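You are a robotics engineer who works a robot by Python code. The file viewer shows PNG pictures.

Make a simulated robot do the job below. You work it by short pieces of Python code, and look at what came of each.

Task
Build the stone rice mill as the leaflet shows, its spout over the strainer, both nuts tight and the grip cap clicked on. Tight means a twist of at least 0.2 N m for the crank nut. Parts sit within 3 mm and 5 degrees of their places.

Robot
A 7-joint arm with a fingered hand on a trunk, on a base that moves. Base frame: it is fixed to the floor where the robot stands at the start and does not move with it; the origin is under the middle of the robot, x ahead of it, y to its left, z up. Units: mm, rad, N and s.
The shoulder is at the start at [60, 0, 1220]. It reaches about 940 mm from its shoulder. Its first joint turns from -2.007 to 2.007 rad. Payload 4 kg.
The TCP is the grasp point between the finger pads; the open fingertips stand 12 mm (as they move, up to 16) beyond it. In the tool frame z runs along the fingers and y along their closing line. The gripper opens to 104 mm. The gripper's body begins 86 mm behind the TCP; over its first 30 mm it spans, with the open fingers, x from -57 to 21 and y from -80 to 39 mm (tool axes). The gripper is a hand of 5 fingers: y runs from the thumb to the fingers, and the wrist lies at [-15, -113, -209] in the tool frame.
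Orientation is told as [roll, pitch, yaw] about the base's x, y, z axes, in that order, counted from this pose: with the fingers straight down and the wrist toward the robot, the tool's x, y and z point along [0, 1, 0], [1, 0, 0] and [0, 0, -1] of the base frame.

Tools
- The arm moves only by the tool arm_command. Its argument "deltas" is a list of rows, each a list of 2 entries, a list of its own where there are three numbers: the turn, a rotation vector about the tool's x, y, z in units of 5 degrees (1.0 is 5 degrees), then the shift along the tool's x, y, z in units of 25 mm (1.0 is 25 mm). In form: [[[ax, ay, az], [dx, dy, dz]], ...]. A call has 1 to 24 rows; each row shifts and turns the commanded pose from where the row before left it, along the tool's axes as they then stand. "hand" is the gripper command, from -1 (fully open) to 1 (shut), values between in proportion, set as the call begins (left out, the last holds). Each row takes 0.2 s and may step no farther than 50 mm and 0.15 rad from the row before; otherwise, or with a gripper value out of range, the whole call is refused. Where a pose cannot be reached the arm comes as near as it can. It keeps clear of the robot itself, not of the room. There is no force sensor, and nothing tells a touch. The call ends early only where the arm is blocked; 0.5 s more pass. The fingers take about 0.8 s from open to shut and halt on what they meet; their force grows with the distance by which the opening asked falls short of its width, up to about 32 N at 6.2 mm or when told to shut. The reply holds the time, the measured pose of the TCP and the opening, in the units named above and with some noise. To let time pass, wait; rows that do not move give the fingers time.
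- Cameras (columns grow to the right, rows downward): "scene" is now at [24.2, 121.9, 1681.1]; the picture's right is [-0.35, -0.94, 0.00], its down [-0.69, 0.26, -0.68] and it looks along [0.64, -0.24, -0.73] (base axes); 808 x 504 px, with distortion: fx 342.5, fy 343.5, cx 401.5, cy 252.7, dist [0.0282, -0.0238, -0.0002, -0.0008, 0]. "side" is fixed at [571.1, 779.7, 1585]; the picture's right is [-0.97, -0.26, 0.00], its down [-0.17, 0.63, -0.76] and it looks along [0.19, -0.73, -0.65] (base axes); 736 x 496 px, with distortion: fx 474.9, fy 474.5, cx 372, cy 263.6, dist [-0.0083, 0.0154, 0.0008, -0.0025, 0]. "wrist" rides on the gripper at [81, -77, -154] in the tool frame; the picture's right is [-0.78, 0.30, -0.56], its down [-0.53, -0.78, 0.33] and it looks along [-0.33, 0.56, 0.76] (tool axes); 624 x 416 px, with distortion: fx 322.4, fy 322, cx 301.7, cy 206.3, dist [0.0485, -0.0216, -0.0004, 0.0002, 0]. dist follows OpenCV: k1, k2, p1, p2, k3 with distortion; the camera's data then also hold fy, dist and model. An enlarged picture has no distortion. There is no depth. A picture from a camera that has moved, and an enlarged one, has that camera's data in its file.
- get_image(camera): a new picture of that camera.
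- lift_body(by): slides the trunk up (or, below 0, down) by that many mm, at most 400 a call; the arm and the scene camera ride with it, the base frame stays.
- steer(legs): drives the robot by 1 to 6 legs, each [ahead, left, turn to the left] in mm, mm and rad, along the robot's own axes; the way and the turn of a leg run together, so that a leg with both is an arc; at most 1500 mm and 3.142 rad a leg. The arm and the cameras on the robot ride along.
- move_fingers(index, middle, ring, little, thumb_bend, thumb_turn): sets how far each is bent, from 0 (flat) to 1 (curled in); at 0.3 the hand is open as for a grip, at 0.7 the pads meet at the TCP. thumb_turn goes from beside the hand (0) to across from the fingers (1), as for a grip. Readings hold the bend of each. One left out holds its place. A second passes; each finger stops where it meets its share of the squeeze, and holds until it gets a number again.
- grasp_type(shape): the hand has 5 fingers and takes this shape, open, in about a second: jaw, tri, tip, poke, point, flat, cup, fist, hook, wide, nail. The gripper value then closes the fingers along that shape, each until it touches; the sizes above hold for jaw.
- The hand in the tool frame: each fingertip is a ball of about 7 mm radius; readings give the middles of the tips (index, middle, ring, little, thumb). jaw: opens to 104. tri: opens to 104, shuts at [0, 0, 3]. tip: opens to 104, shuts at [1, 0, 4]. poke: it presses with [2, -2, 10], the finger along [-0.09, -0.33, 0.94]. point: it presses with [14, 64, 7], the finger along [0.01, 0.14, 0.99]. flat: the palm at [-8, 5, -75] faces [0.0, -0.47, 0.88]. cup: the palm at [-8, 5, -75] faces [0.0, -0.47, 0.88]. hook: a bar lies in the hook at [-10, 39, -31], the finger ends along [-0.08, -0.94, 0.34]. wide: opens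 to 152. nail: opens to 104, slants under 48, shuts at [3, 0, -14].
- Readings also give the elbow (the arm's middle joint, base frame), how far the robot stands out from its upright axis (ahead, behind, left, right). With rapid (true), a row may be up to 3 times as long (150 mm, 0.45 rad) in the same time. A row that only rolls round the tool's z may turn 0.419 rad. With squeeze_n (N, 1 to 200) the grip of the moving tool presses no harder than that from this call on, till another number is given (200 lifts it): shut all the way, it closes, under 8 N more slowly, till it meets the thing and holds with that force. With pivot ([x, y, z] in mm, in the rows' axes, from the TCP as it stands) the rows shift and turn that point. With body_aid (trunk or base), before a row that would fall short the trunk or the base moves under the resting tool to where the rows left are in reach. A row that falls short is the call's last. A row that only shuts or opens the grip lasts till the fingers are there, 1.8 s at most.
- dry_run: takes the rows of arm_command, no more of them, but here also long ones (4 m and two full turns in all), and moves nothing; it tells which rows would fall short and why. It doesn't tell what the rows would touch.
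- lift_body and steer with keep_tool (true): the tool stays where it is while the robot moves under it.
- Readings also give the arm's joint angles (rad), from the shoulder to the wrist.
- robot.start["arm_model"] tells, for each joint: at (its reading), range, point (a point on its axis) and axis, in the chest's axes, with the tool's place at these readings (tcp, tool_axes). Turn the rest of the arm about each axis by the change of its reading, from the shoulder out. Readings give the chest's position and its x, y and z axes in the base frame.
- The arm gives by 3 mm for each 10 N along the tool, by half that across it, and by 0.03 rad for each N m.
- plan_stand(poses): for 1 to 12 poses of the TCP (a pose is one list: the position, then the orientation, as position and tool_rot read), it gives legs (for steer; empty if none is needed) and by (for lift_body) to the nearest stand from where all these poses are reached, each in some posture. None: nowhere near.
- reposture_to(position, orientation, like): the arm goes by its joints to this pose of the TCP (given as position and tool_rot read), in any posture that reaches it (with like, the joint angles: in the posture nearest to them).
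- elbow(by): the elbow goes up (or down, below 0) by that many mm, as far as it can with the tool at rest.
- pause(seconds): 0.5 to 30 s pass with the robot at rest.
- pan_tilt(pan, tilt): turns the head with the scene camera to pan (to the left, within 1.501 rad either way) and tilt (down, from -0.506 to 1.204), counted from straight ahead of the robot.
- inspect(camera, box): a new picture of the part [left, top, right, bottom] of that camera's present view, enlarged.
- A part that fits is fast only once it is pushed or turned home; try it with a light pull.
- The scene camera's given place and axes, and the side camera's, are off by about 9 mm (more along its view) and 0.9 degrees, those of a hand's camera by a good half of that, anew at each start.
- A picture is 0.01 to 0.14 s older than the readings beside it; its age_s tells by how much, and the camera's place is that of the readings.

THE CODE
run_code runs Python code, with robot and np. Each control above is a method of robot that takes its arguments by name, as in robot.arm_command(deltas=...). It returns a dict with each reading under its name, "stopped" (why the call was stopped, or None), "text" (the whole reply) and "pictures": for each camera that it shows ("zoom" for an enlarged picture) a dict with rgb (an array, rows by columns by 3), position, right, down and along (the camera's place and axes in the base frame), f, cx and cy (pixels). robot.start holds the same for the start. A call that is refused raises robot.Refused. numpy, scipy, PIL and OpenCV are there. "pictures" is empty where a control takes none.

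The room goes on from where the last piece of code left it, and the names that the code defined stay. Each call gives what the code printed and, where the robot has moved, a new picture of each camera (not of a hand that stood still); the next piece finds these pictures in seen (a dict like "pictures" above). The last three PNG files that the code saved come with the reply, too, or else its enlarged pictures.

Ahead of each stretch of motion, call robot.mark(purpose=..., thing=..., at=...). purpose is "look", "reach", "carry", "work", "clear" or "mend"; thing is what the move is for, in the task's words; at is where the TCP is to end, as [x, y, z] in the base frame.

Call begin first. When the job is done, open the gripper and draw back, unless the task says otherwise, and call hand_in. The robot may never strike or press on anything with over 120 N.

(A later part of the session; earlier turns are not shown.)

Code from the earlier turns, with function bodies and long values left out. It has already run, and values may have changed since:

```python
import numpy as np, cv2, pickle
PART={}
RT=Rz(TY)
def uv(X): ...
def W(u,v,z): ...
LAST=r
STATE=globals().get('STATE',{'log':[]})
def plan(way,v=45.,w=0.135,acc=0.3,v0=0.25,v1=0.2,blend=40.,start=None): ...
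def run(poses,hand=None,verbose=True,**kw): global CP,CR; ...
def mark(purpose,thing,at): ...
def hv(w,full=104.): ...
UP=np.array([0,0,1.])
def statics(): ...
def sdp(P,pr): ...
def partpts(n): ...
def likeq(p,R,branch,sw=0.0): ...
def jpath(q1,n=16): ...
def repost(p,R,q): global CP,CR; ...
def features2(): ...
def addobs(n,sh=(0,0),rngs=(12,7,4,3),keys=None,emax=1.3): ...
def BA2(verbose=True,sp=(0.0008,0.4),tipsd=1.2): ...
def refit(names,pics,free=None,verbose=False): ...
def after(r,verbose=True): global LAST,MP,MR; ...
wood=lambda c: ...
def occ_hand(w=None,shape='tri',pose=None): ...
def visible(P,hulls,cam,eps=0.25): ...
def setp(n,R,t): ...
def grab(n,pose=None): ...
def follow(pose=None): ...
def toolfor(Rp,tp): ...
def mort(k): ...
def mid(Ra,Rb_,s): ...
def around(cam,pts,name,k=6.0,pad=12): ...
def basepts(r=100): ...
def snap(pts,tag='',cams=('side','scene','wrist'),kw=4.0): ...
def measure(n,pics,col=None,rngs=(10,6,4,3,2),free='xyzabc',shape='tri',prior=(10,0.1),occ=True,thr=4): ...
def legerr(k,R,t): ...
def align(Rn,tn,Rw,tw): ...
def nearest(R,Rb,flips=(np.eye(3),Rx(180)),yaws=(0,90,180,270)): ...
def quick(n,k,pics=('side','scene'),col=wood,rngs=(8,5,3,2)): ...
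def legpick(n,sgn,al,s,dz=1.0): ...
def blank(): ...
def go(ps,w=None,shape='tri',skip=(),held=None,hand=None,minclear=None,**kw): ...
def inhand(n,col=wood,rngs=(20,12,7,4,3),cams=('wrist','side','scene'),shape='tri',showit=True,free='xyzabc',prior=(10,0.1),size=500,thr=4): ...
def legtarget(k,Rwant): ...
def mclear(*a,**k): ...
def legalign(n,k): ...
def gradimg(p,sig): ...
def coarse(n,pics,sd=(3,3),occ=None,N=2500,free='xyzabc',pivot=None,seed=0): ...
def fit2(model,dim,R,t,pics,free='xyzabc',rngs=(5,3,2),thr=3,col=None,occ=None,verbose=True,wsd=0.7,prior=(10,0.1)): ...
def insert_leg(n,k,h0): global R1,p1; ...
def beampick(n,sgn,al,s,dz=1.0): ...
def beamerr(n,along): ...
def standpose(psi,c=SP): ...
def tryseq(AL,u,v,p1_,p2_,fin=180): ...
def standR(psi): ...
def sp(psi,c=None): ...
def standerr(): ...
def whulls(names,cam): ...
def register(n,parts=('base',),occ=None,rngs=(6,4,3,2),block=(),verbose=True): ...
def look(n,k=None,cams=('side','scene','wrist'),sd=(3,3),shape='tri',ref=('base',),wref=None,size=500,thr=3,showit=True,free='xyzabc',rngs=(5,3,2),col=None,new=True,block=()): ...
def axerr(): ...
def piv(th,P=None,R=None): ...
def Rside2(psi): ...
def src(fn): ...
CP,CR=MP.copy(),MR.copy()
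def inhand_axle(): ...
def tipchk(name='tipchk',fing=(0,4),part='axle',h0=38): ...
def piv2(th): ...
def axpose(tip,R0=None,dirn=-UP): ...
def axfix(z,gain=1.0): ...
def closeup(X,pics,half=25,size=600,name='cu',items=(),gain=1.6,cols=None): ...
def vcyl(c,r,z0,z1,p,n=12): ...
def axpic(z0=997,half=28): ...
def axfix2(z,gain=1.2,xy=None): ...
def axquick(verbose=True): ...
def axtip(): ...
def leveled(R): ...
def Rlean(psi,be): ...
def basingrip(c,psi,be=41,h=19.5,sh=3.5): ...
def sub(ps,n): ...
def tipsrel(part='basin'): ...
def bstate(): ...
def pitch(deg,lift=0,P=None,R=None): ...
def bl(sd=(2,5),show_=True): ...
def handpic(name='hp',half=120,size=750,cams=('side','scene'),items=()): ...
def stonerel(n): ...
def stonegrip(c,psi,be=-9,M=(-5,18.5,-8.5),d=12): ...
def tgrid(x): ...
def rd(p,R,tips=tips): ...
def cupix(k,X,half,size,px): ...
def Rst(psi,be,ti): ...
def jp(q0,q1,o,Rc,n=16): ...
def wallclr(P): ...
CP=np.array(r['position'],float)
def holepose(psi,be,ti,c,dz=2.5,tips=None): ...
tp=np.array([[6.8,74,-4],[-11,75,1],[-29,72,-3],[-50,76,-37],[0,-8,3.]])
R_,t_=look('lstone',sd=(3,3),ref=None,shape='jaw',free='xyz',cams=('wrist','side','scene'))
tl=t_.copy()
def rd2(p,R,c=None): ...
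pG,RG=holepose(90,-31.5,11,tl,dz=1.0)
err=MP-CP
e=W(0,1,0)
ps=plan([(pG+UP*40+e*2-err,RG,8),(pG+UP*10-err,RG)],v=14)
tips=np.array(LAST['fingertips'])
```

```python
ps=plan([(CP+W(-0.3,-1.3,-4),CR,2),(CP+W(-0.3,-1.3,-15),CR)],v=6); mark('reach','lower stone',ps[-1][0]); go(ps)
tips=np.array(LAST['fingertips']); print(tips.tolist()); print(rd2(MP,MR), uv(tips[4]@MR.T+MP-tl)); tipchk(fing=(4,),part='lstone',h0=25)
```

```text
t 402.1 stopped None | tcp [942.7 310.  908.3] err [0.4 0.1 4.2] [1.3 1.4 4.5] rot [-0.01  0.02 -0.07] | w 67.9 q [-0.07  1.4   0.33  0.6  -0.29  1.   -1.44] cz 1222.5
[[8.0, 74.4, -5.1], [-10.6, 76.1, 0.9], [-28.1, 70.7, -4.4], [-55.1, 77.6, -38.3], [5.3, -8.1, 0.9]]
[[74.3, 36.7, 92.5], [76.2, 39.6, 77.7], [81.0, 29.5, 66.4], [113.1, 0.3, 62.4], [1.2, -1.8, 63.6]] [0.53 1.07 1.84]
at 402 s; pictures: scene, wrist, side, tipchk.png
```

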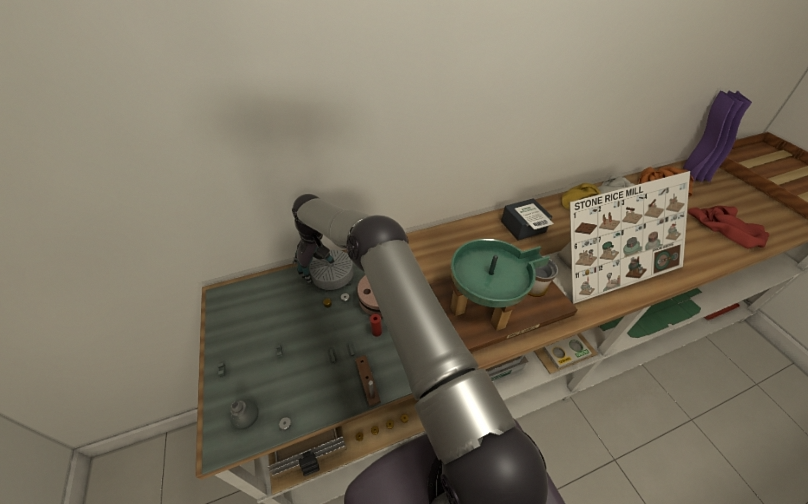

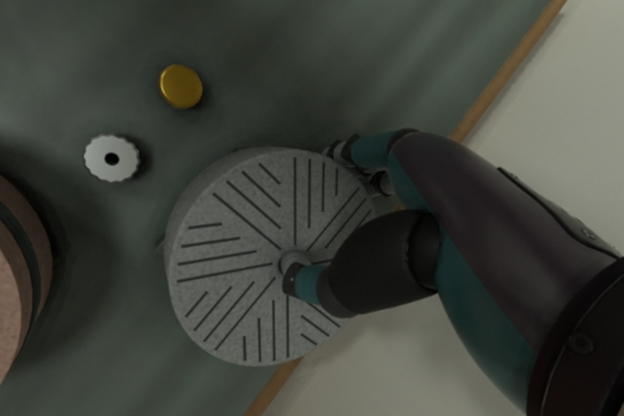

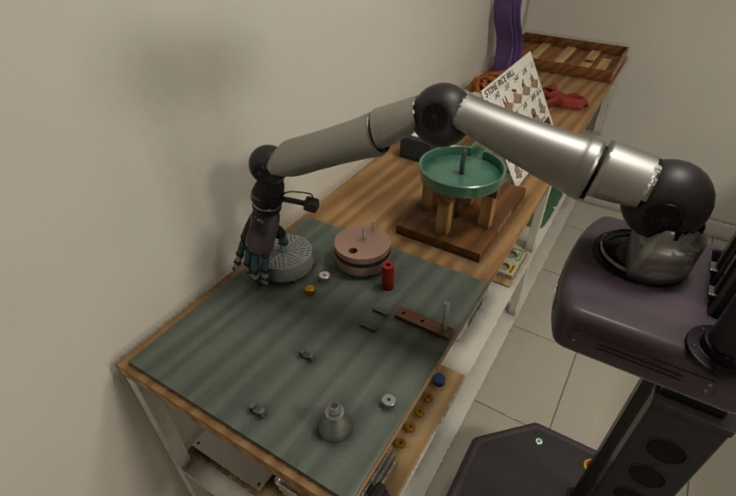

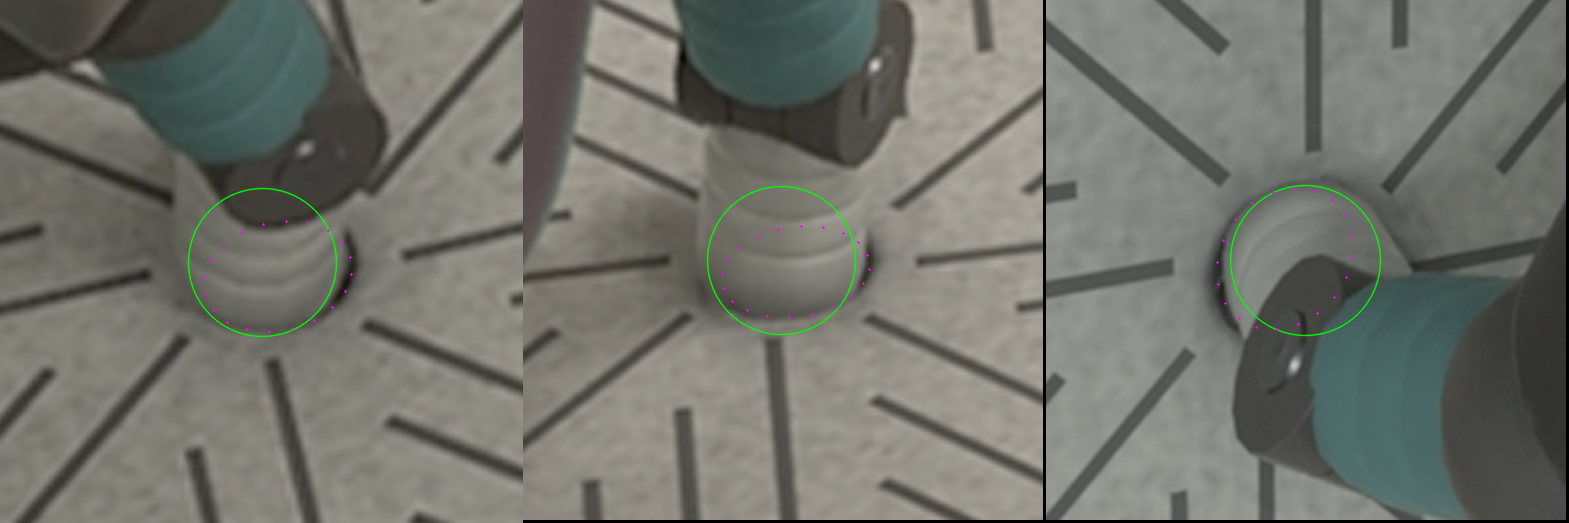

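```python
after(robot.move_fingers(index=0.42,middle=0.42,ring=0.42)); tips=np.array(LAST['fingertips']); print(LAST['bend'],tips.tolist()); print(rd2(MP,MR), uv(tips[4]@MR.T+MP-tl)); handpic(half=90,size=750)
```

```text
t 403.6 stopped None | tcp [941.1 315.1 906.1] err [-1.2  5.2  2. ] [0.7 6.7 2. ] rot [0.62 0.18 0.14] | w 62.8 q [-0.06  1.4   0.34  0.6  -0.28  1.   -1.44] cz 1222.1
[0.26, 0.28, 0.35, 0.0, 0.68, 0.98] [[6.9, 64.9, -1.1], [-12.1, 62.7, 5.0], [-28.2, 52.0, 2.3], [-55.1, 77.6, -38.3], [5.5, -13.4, 3.9]]
[[69.6, 36.5, 92.7], [68.5, 37.5, 76.0], [68.2, 27.1, 62.1], [116.9, 1.7, 64.4], [0.6, 0.3, -176.8]] [-0.64 -0.04 -0.32]
at 404 s; pictures: scene, wrist, side, hp.png
```

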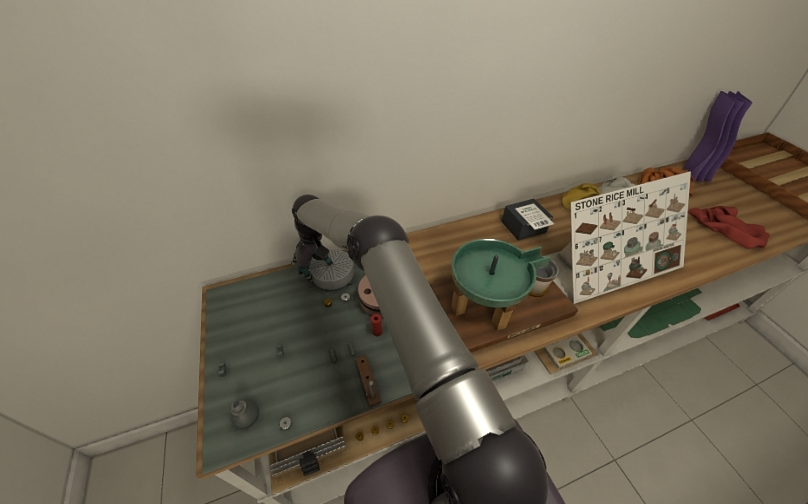

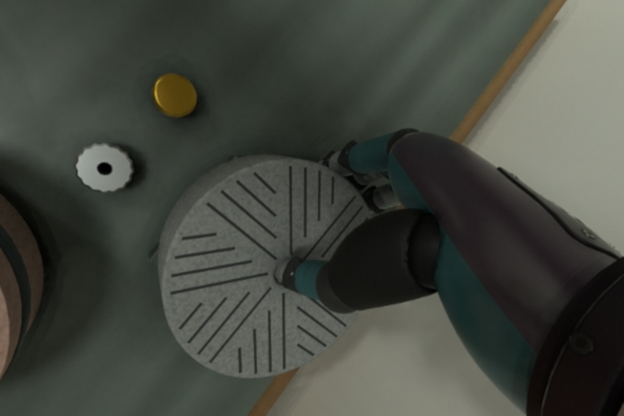

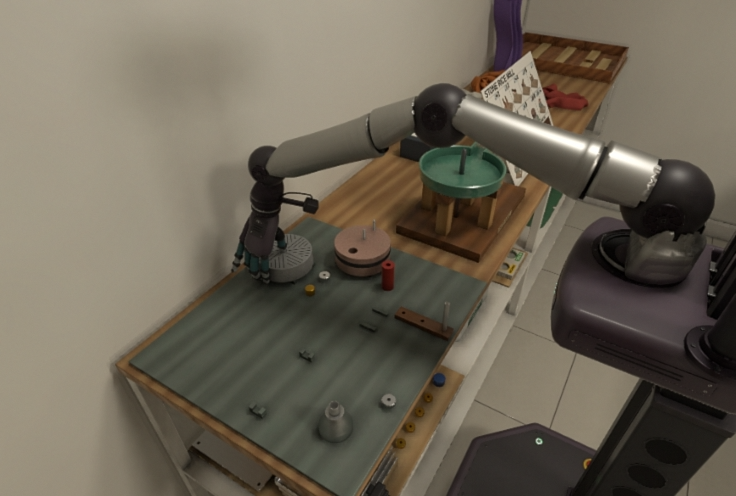

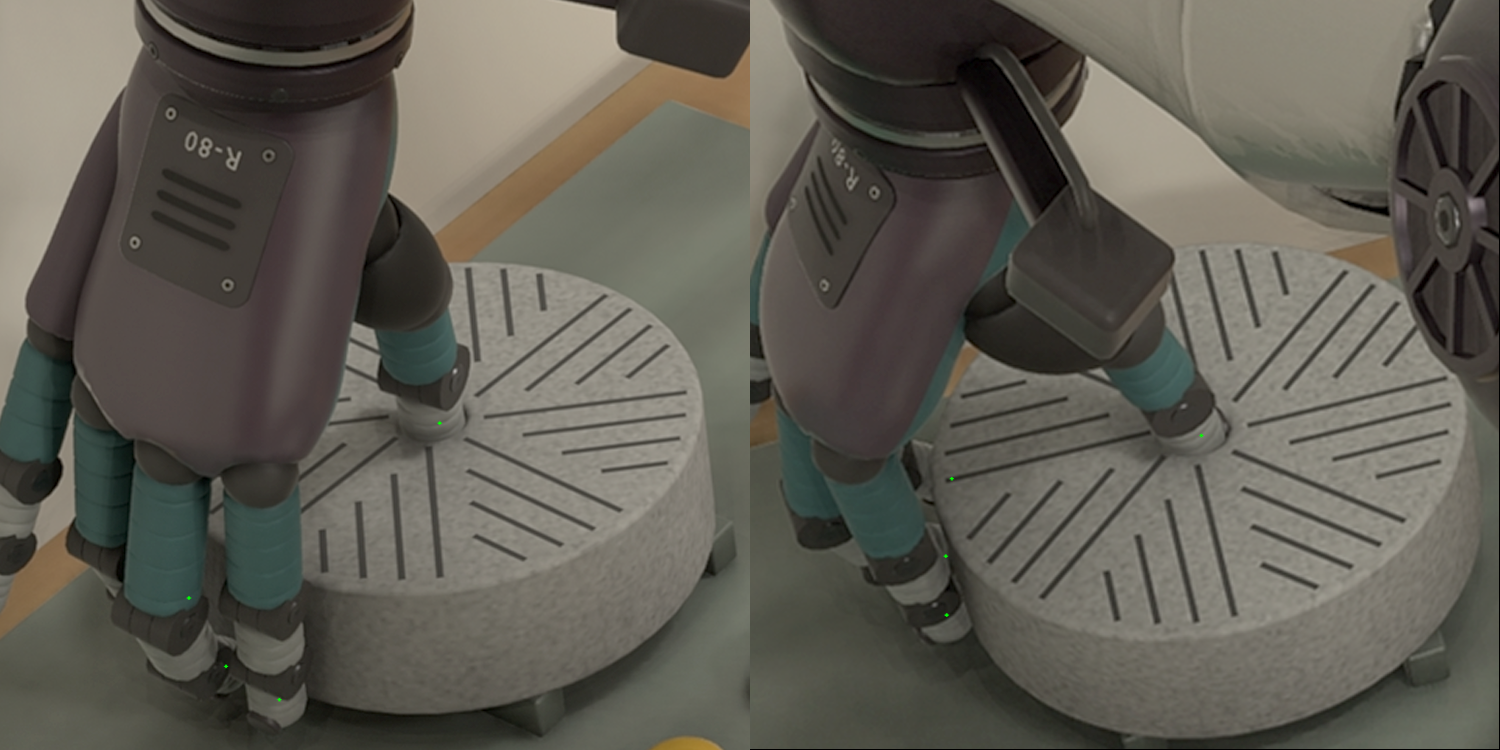

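```python
grab('lstone'); 
ps=plan([(CP+W(-1,4,6),CR,3),(CP+W(-1,4,28),CR)],v=7); mark('carry','lower stone',ps[-1][0]); go(ps); follow()
tips=np.array(LAST['fingertips']); print(LAST['bend'],tips.tolist())
R_,t_=look('lstone',sd=(4,5),ref=None,shape='jaw',free='xyzab'); print(uv(t_),np.degrees(uv(R_[:,2])[:2])); stonerel('lstone'); handpic(half=90,size=750)
```

```text
t 405.7 stopped None | tcp [939.8 316.1 933.8] err [-1.5  2.2  1.7] [0.2 3.1 1.4] rot [0.18 0.13 0.07] | w 48.1 q [-0.06  1.34  0.34  0.65 -0.28  1.01 -1.42] cz 1221.1
[0.34, 0.37, 0.45, 0.0, 0.69, 1.0] [[5.8, 52.0, 4.9], [-12.2, 48.3, 6.9], [-24.4, 39.1, 1.0], [-55.1, 77.6, -38.3], [2.8, -11.3, 2.5]]
coarse [  3.4 -15.7   1.1] [2.6 7.3 0. ] score 0.733
fit2 [938.9 286.4 938.2] [(53, 0.42), (85, 0.47), (38, 0.32)] cam shifts [[-2.2, 2.2, 2.2], [-5.4, 0.5, 5.7], [0.1, -0.6, -0.3]]
[938.93 286.41 938.23] [ 6.14 -1.22]
   centre in tool [  3.2 -27.7  11.3] tips r,depth: [[70.3, 38.2], [70.2, 33.1], [70.1, 20.3], [130.2, 1.2], [18.5, 1.6]] lean [ 6.1 -1.2]
at 406 s; pictures: scene, wrist, side, c599630.png, hp.png
```

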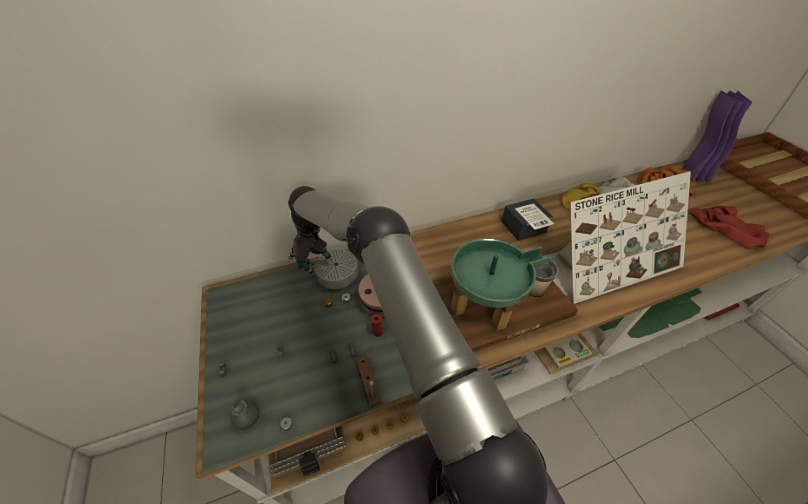

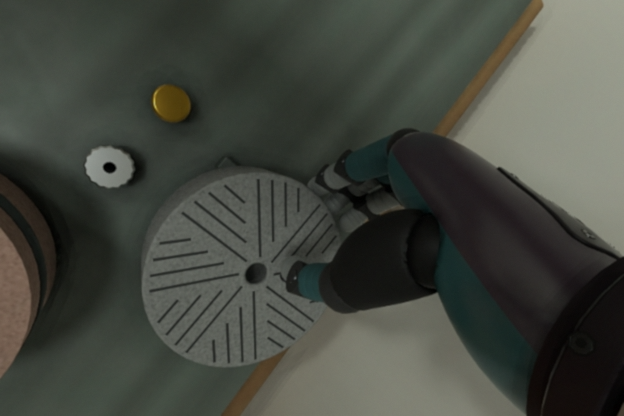

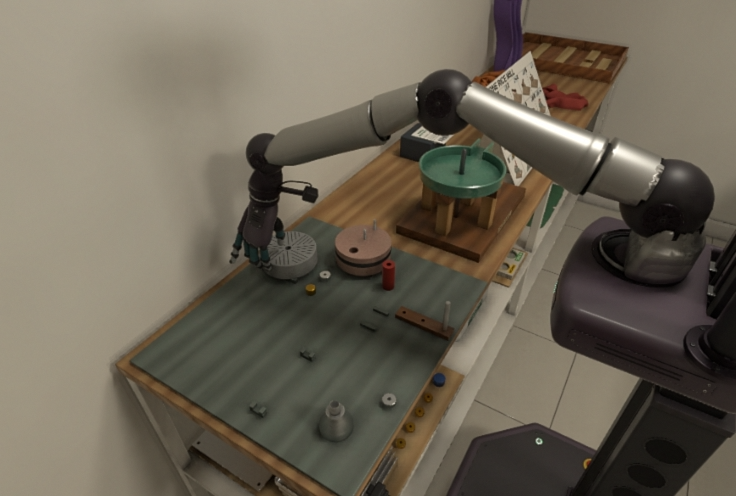

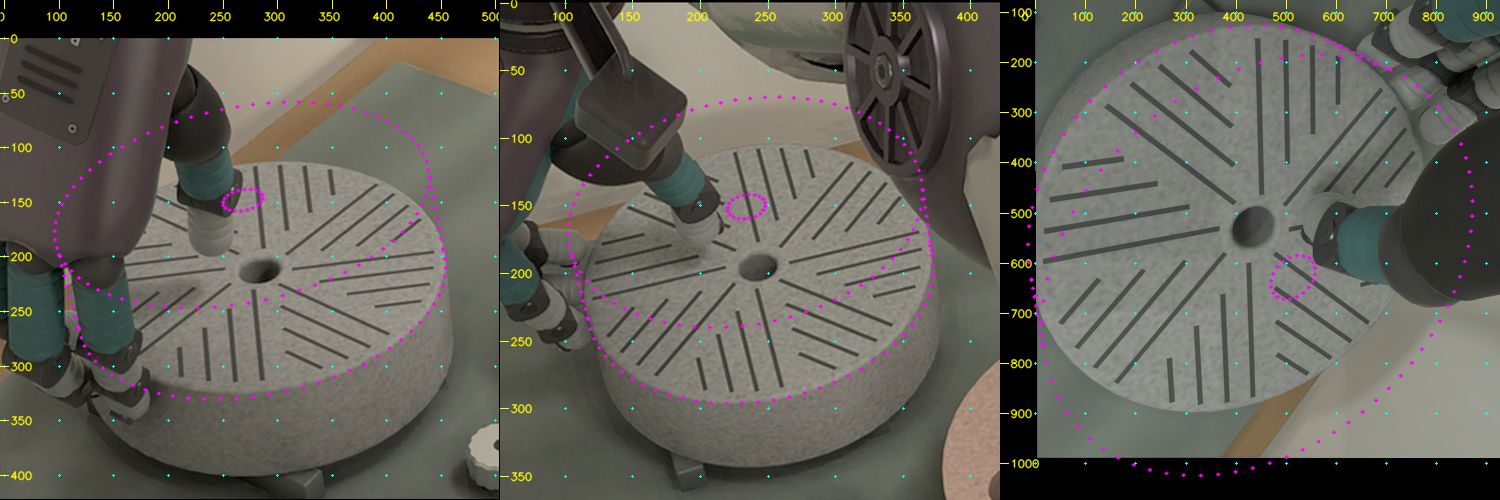

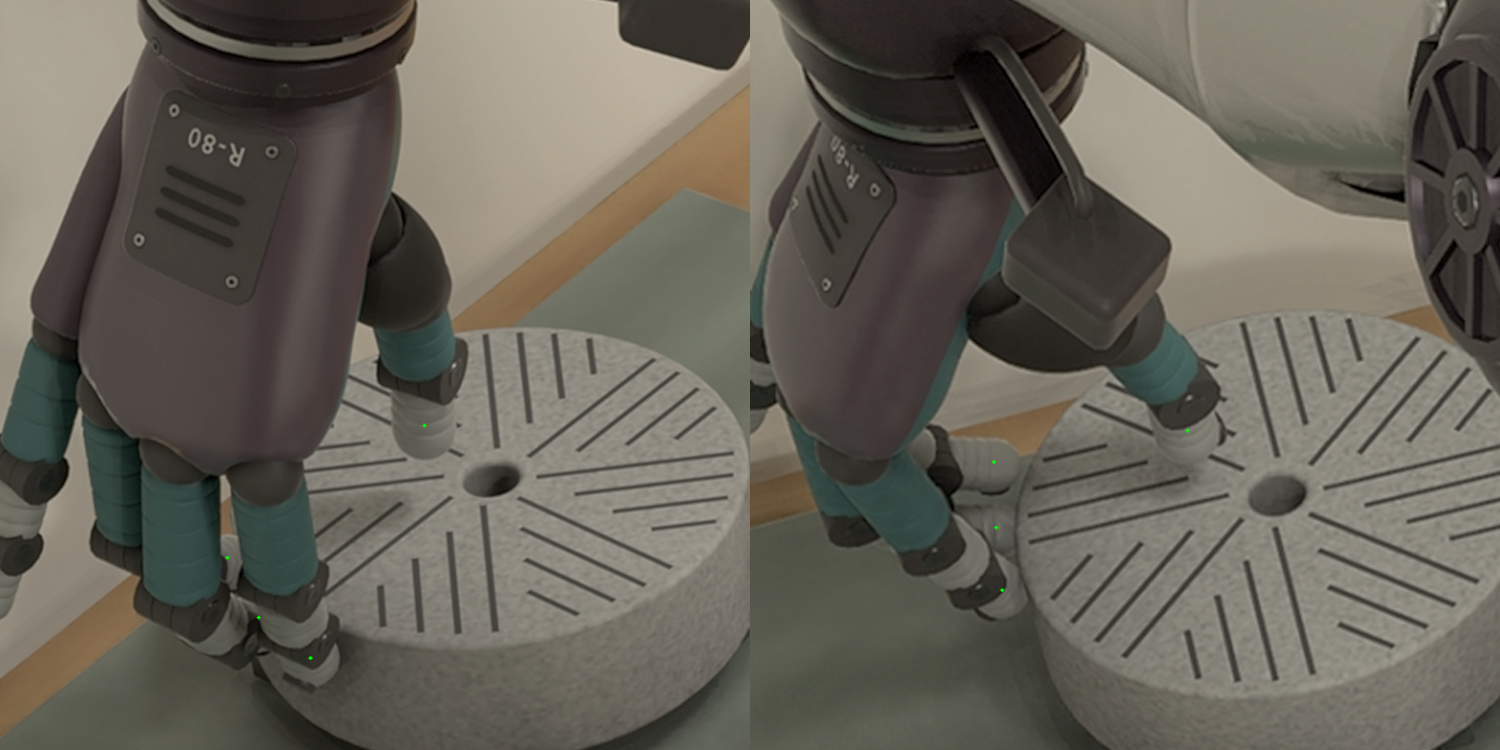

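```python
STATE['held']=None; setp('lstone',np.eye(3),W(938,284,909))
R_,t_=look('lstone',sd=(4,3),ref=None,shape='jaw',free='xyzab'); print(uv(t_),np.degrees(uv(R_[:,2])[:2])); stonerel('lstone'); print(LAST['text'])
```

```text
coarse [-3.   3.5 -0. ] [-0.1 -0.   0. ] score 1.948
fit2 [935.2 287.4 908.8] [(111, 0.31), (129, 0.19), (112, 0.26)] cam shifts [[2.0, -2.2, -2.3], [1.3, -0.0, -1.4], [0.4, -0.2, -0.6]]
[935.21 287.39 908.8 ] [-0.11  0.05]
   centre in tool [ 11.5 -11.6  34.8] tips r,depth: [[70.1, 7.0], [70.0, 3.9], [70.2, -7.8], [130.6, -25.7], [17.7, -28.3]] lean [-0.1  0.1]
time: 405.7
position: [993.1, 26.3, 933.5]
tool_rot: [-0.192, 0.547, 1.276]
gripper_width: 48.1
shape: fingers
bend: [0.34, 0.37, 0.45, 0.0, 0.69, 1.0]
fingertips: [[5.8, 52.0, 4.9], [-12.2, 48.3, 6.9], [-24.4, 39.1, 1.0], [-55.1, 77.6, -38.3], [2.8, -11.3, 2.5]]
joint angles: [-0.061, 1.339, 0.339, 0.648, -0.283, 1.014, -1.424]
elbow: [642.7, 44.6, 1299.8]
joints allow a turn about the tool's z of: [2.967, -0.175]
trunk travel left (down, up): [-801.0, 189.0]
robot x, y, heading: [251.3, 139.5, -0.289]
stands out: [795.0, 276.0, 276.0, 276.0]
chest position: [256.9, 139.6, 1221.1]
chest axes: [[0.9589, -0.2838, -0.0027], [0.2838, 0.9589, -0.0014], [0.003, 0.0006, 1.0]]
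head pan, tilt: [-0.358, 0.82]
at 406 s; pictures: c600150.png
```

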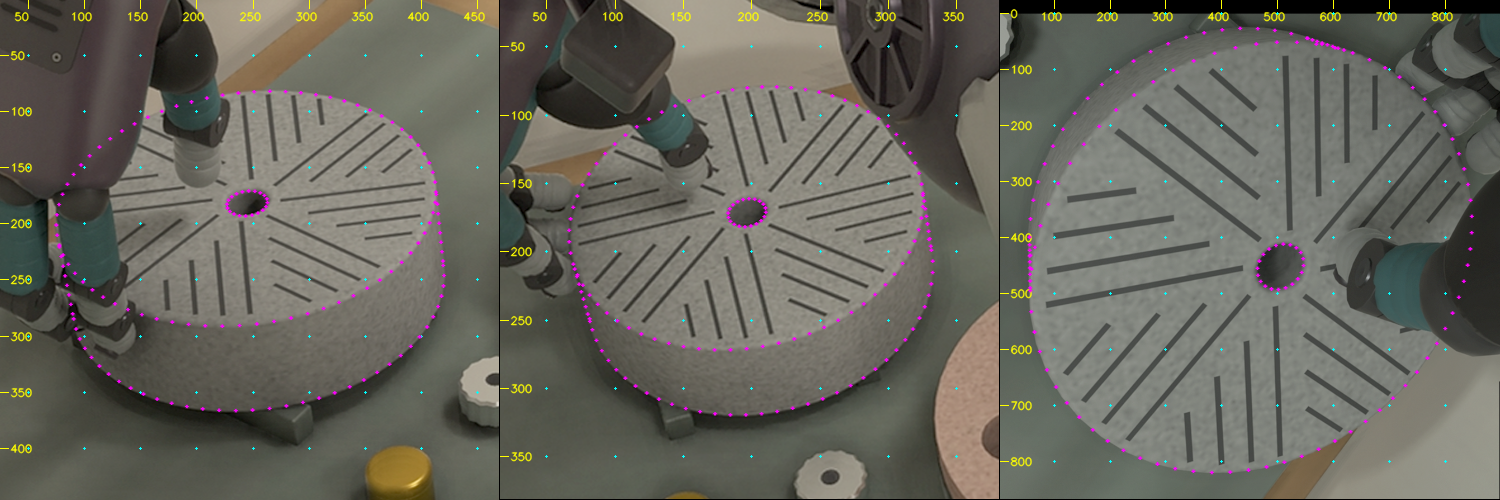

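```python
tl=PART['lstone'][3].copy()
RG=Rst(90,-25,10); ph=tl+UP*70-RG@np.array([3,-19,-8.])
ps=plan([(CP+W(0,8,6),CR,5),(CP+W(0,6,35),CR,15),(ph+W(0,4,0),RG)],v=20); mark('mend','lower stone',ps[-1][0]); go(ps,squeeze_n=30)
after(robot.grasp_type(shape='nail')); print(LAST['bend'],LAST['fingertips'])
ps=plan([(CP-UP*4,CR)],v=2); run(ps,hand=hv(24,102)); print(LAST['bend'],LAST['fingertips']); handpic(half=80,size=700)
```

```text
t 407.8 stopped None | tcp [937.3 304.2 961.5] err [-2.3 -1.3 -2.6] [-2.6  0.  -0.3] rot [-0.17  0.01  0.23] | w 40.1 q [ 0.02  1.28  0.41  0.7  -0.22  1.03 -1.49] cz 1220.7
t 408.7 stopped None | tcp [937.3 303.9 961.6] err [-2.3 -1.6 -2.5] [-2.6 -0.3 -0.4] rot [-0.17  0.    0.22] | w 90.6 q [ 0.02  1.28  0.41  0.7  -0.22  1.03 -1.49] cz 1220.7
[0.31, 0.91, 0.93, 0.93, 0.36, 0.98] [[1.1, 58.5, 1.7], [-8.5, -3.5, -46.0], [-26.9, -6.8, -51.5], [-37.0, -8.8, -56.8], [0.1, -56.9, 2.1]]
t 412.1 stopped None | tcp [938.4 304.4 960.1] err [-1.1 -1.1 -0. ] [-1.6 -1.8 -2.2] rot [-0.24 -0.03  0.2 ] | w 24.7 q [ 0.02  1.29  0.41  0.69 -0.22  1.03 -1.49] cz 1220.7
[0.71, 0.93, 0.95, 0.96, 0.5, 1.0] [[1.7, 20.5, -14.0], [-8.3, -4.0, -47.4], [-25.3, -7.3, -55.9], [-36.3, -8.2, -62.0], [2.1, -20.0, -15.1]]
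at 412 s; pictures: scene, wrist, side, hp.png
```

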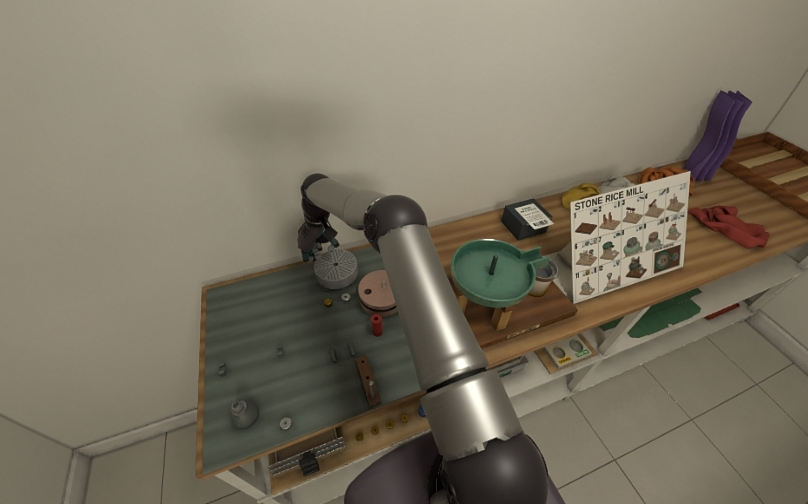

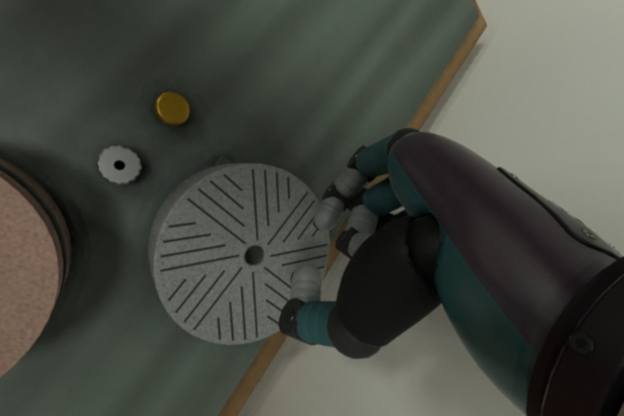

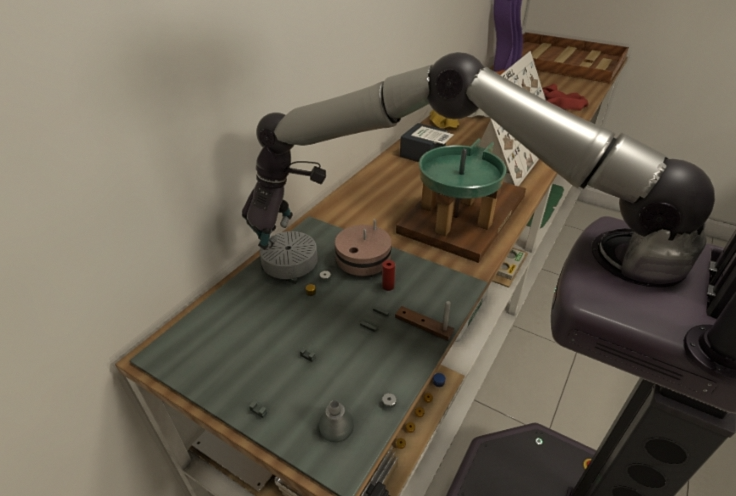

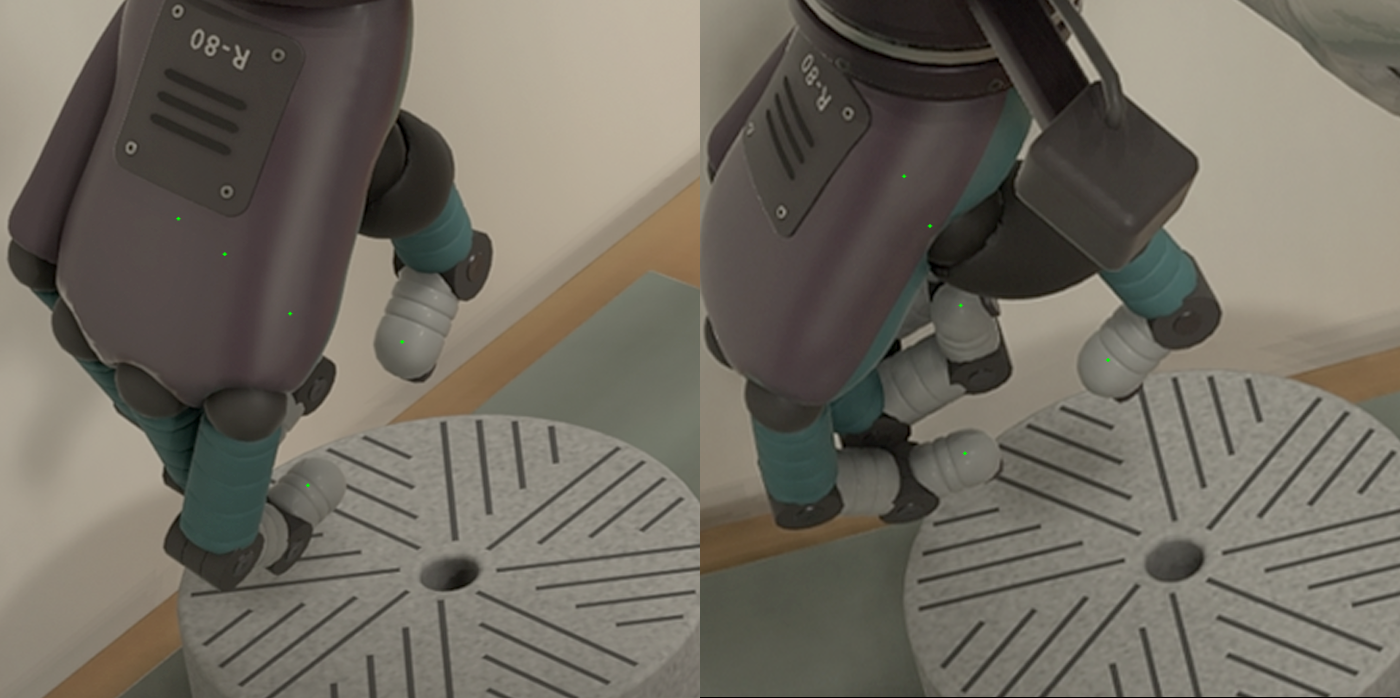

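```python
run([(CP+UP*2,CR),(CP+UP*4,CR),(CP+UP*5,CR)],hand=hv(37,102)); print(LAST['bend'],LAST['fingertips']); handpic(half=80,size=700)
```

```text
t 413.1 stopped None | tcp [939.5 305.8 965.1] err [-0.1  0.3 -0. ] [-0.3 -0.1 -0.9] rot [-0.13  0.1   0.24] | w 37.2 q [ 0.02  1.28  0.41  0.68 -0.22  1.04 -1.49] cz 1220.7
[0.66, 0.93, 0.95, 0.96, 0.44, 1.0] [[1.4, 27.0, -14.0], [-8.3, -4.0, -47.4], [-24.6, -7.5, -54.7], [-36.3, -8.2, -62.0], [2.0, -27.0, -14.8]]
at 413 s; pictures: scene, wrist, side, hp.png
```

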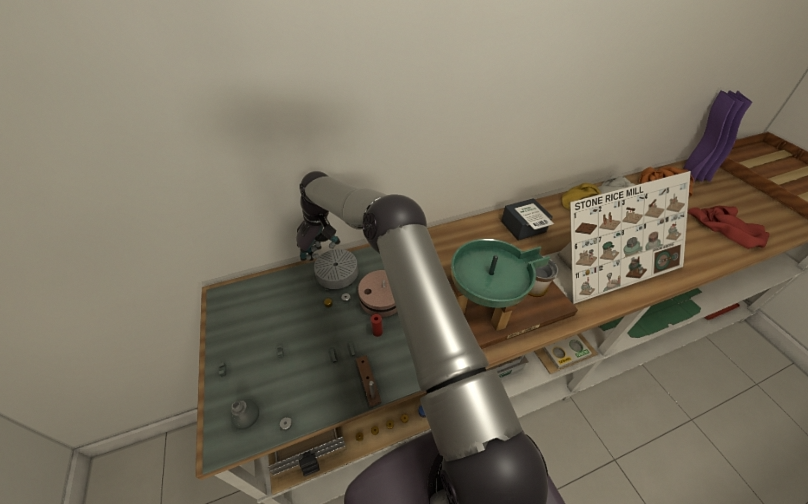

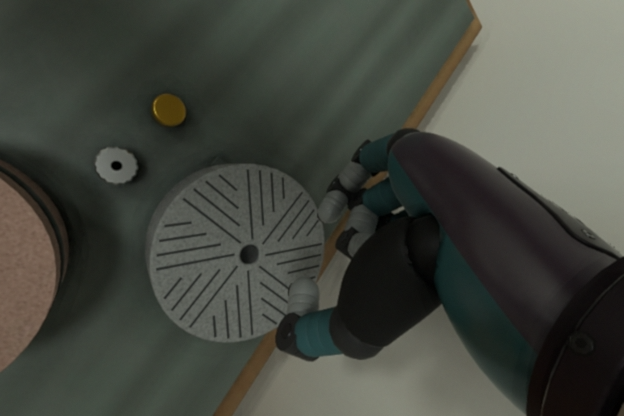

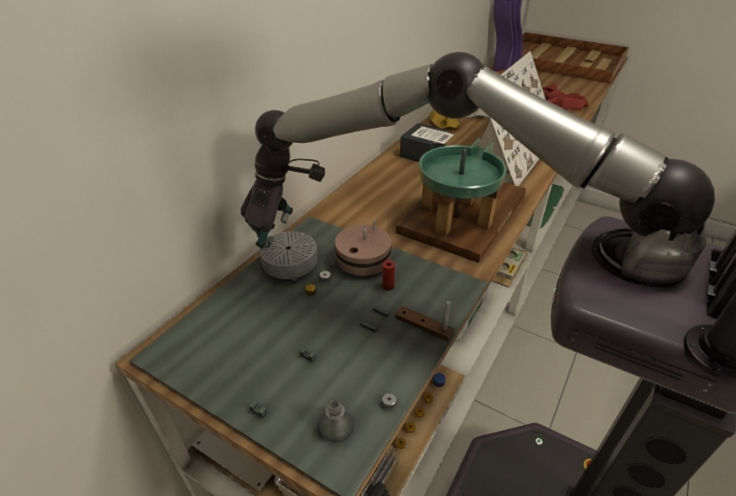

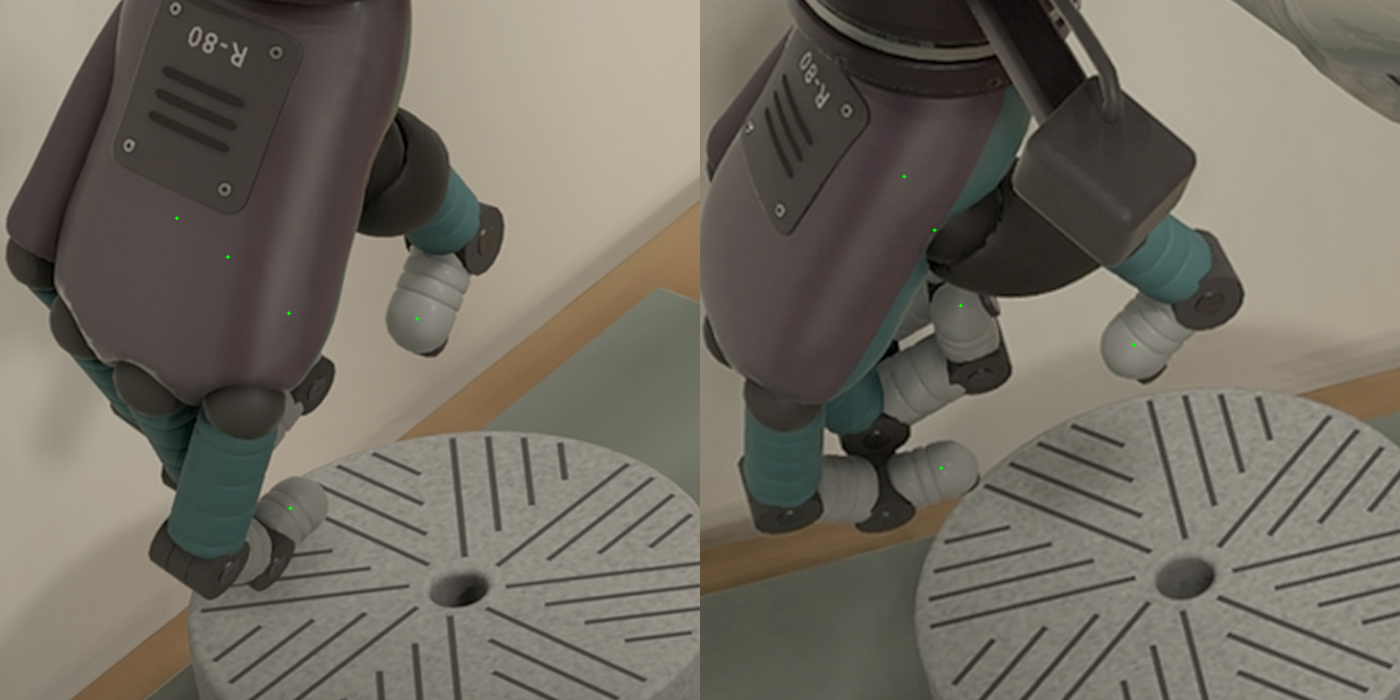

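```python
run([(CP+W(0,2,1),CR),(CP+W(0,4,2),CR),(CP+W(0,6,2),CR)],hand=hv(57,102)); print(LAST['bend'],LAST['fingertips']); handpic(half=80,size=700)
```

```text
t 414.1 stopped None | tcp [939.4 309.3 967.1] err [-0.2 -2.2  0. ] [ 0.5 -0.4 -0.3] rot [-0.25 -0.01  0.18] | w 58.2 q [ 0.01  1.28  0.41  0.68 -0.22  1.04 -1.48] cz 1220.7
[0.52, 0.93, 0.95, 0.96, 0.38, 1.0] [[0.0, 36.4, -7.3], [-8.3, -4.0, -47.4], [-24.6, -7.5, -54.7], [-36.3, -8.2, -62.0], [0.5, -36.8, -7.0]]
at 414 s; pictures: scene, wrist, side, hp.png
```

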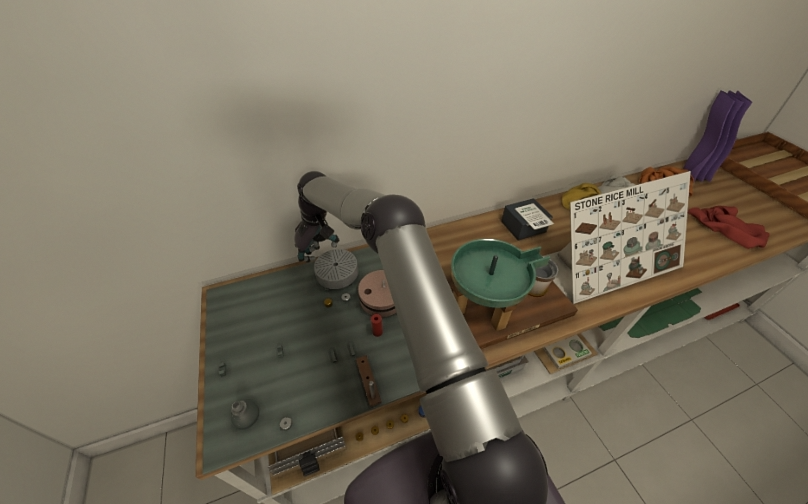

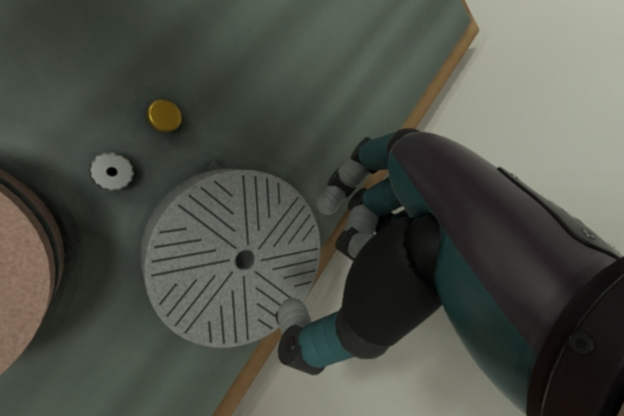

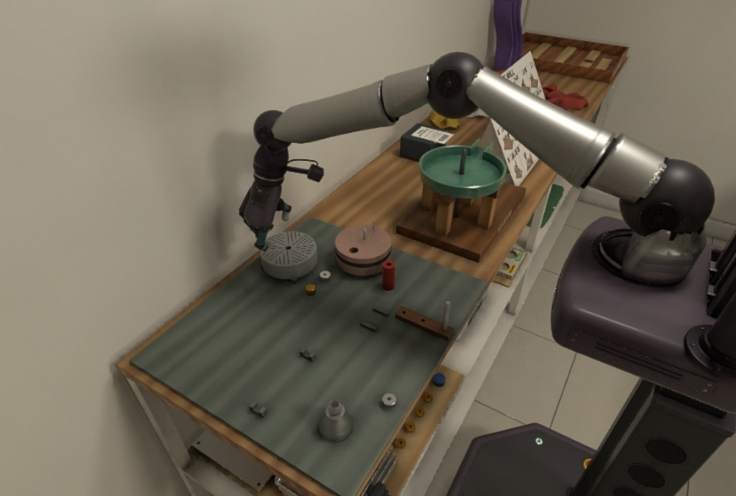

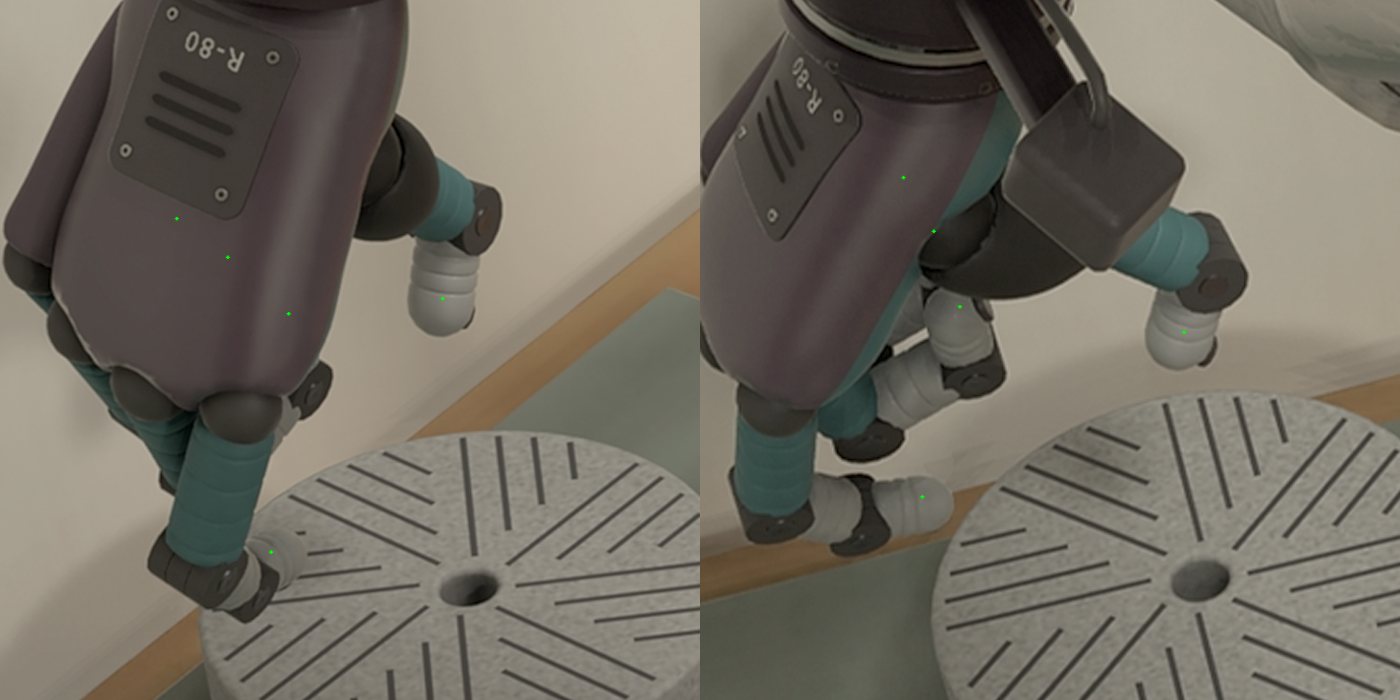

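```python
mark('reach','lower stone',CP)
after(robot.move_fingers(index=0.385,middle=0.4,ring=0.4,little=0.1)); print(LAST['bend'],LAST['fingertips'])
tp=np.array([[6.5,47.5,4],[-11,46,5],[-28,46,1],[-45,70,-30],LAST['fingertips'][4]]); tips=tp
for be in (-22,-24,-26):
    p,R=holepose(90,be,10,tl,dz=-2,tips=tp); print(be,rd2(p,R))
pG,RG=holepose(90,-23.5,10,tl,dz=0,tips=tp)
ps=plan([(pG+UP*62,RG)],v=6); go(ps); tips=np.array(LAST['fingertips']); print(LAST['bend'],tips.tolist(),rd2(MP,MR))
```

```text
t 415.6 stopped None | tcp [939.4 309.6 967.2] err [-0.1 -1.9  0.1] [ 0.5 -0.2 -0.3] rot [-0.24 -0.02  0.2 ] | w 62.9 q [ 0.01  1.28  0.41  0.68 -0.22  1.04 -1.48] cz 1220.7
[0.45, 0.7, 0.74, 0.76, 0.38, 1.0] [[6.1, 40.3, 3.2], [-9.5, 21.0, -12.3], [-26.9, 13.7, -20.8], [-38.9, 8.2, -32.9], [0.5, -36.8, -7.0]]
-22 [[73.8, 44.6, 93.1], [74.3, 42.1, 79.6], [81.2, 35.7, 68.7], [117.8, 13.7, 69.7], [0.0, 2.0, -72.9]]
-24 [[72.3, 47.1, 93.2], [72.9, 44.6, 79.4], [80.1, 38.4, 68.4], [117.3, 17.5, 69.6], [0.0, 2.0, -72.9]]
-26 [[70.7, 49.6, 93.2], [71.4, 47.1, 79.2], [78.8, 40.9, 68.1], [116.8, 21.4, 69.5], [0.0, 2.0, -72.9]]
t 417.5 stopped None | tcp [937.1 317.7 948.7] err [ 0.2 -0.8 -1.1] [-0.1  0.8 -0.9] rot [-0.27  0.07  0.19] | w 70.6 q [ 0.01  1.3   0.42  0.69 -0.21  1.01 -1.49] cz 1220.7
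[0.38, 0.4, 0.42, 0.41, 0.38, 1.0] [[5.8, 48.4, 4.2], [-11.1, 45.9, 3.8], [-27.3, 45.0, -0.2], [-45.0, 49.1, -22.0], [0.5, -36.8, -7.0]] [[72.6, -15.7, 92.6], [72.8, -19.8, 79.5], [78.9, -26.3, 68.8], [96.9, -47.1, 64.2], [0.7, -61.0, -65.5]]
at 417 s; pictures: scene, wrist, side
```

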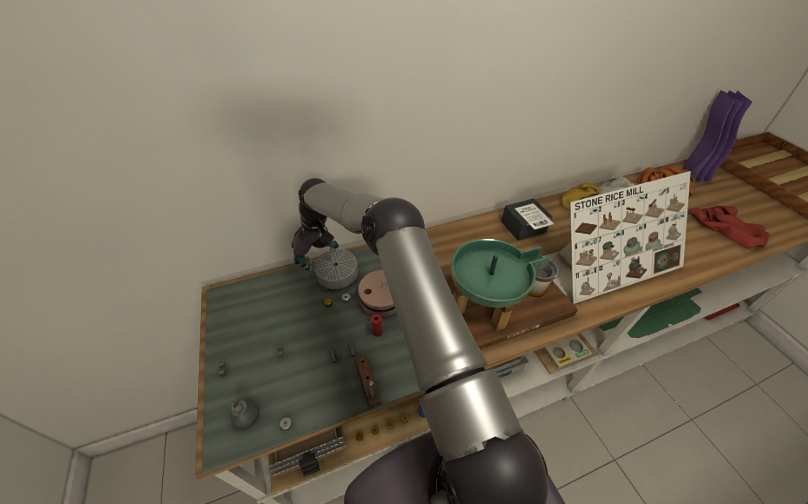

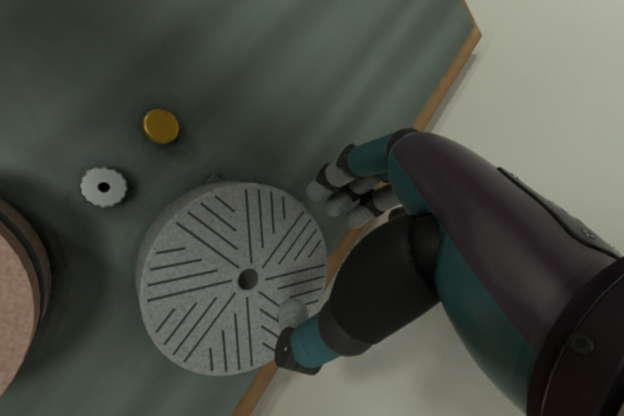

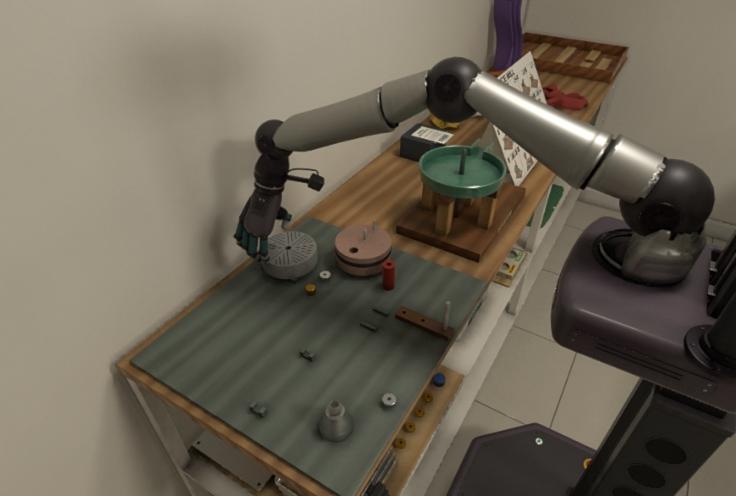

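```python
pG,RG=holepose(90,-22.3,8.5,tl,dz=0); print(rd2(pG,RG)); err=MP-CP
ps=plan([(pG+UP*45+e*1.5-err,RG,8),(pG+UP*11-err,RG)],v=14); mark('reach','lower stone',pG); go(ps)
tips=np.array(LAST['fingertips']); print(LAST['bend'],rd2(MP,MR), uv(tips[4]@MR.T+MP-tl)); tipchk(fing=(4,),part='lstone',h0=25)
```

```text
[[74.4, 43.3, 92.8], [74.3, 39.7, 79.9], [79.9, 33.5, 69.1], [97.5, 12.6, 64.0], [0.0, -0.0, 107.1]]
t 419.2 stopped None | tcp [937.3 318.6 899.5] err [ 0.7 -1.  -1.2] [ 1.2 -0.6 -1.9] rot [-0.28 -0.28  0.01] | w 70.6 q [ 0.01  1.42  0.42  0.61 -0.2   0.99 -1.5 ] cz 1220.7
[0.38, 0.4, 0.4, 0.09, 0.38, 1.0] [[74.0, 32.5, 92.3], [74.1, 28.8, 79.3], [81.5, 23.5, 69.0], [120.7, 1.9, 66.9], [0.5, -11.1, -17.0]] [ 0.44 -0.13 11.14]
at 419 s; pictures: scene, wrist, side, tipchk.png
```

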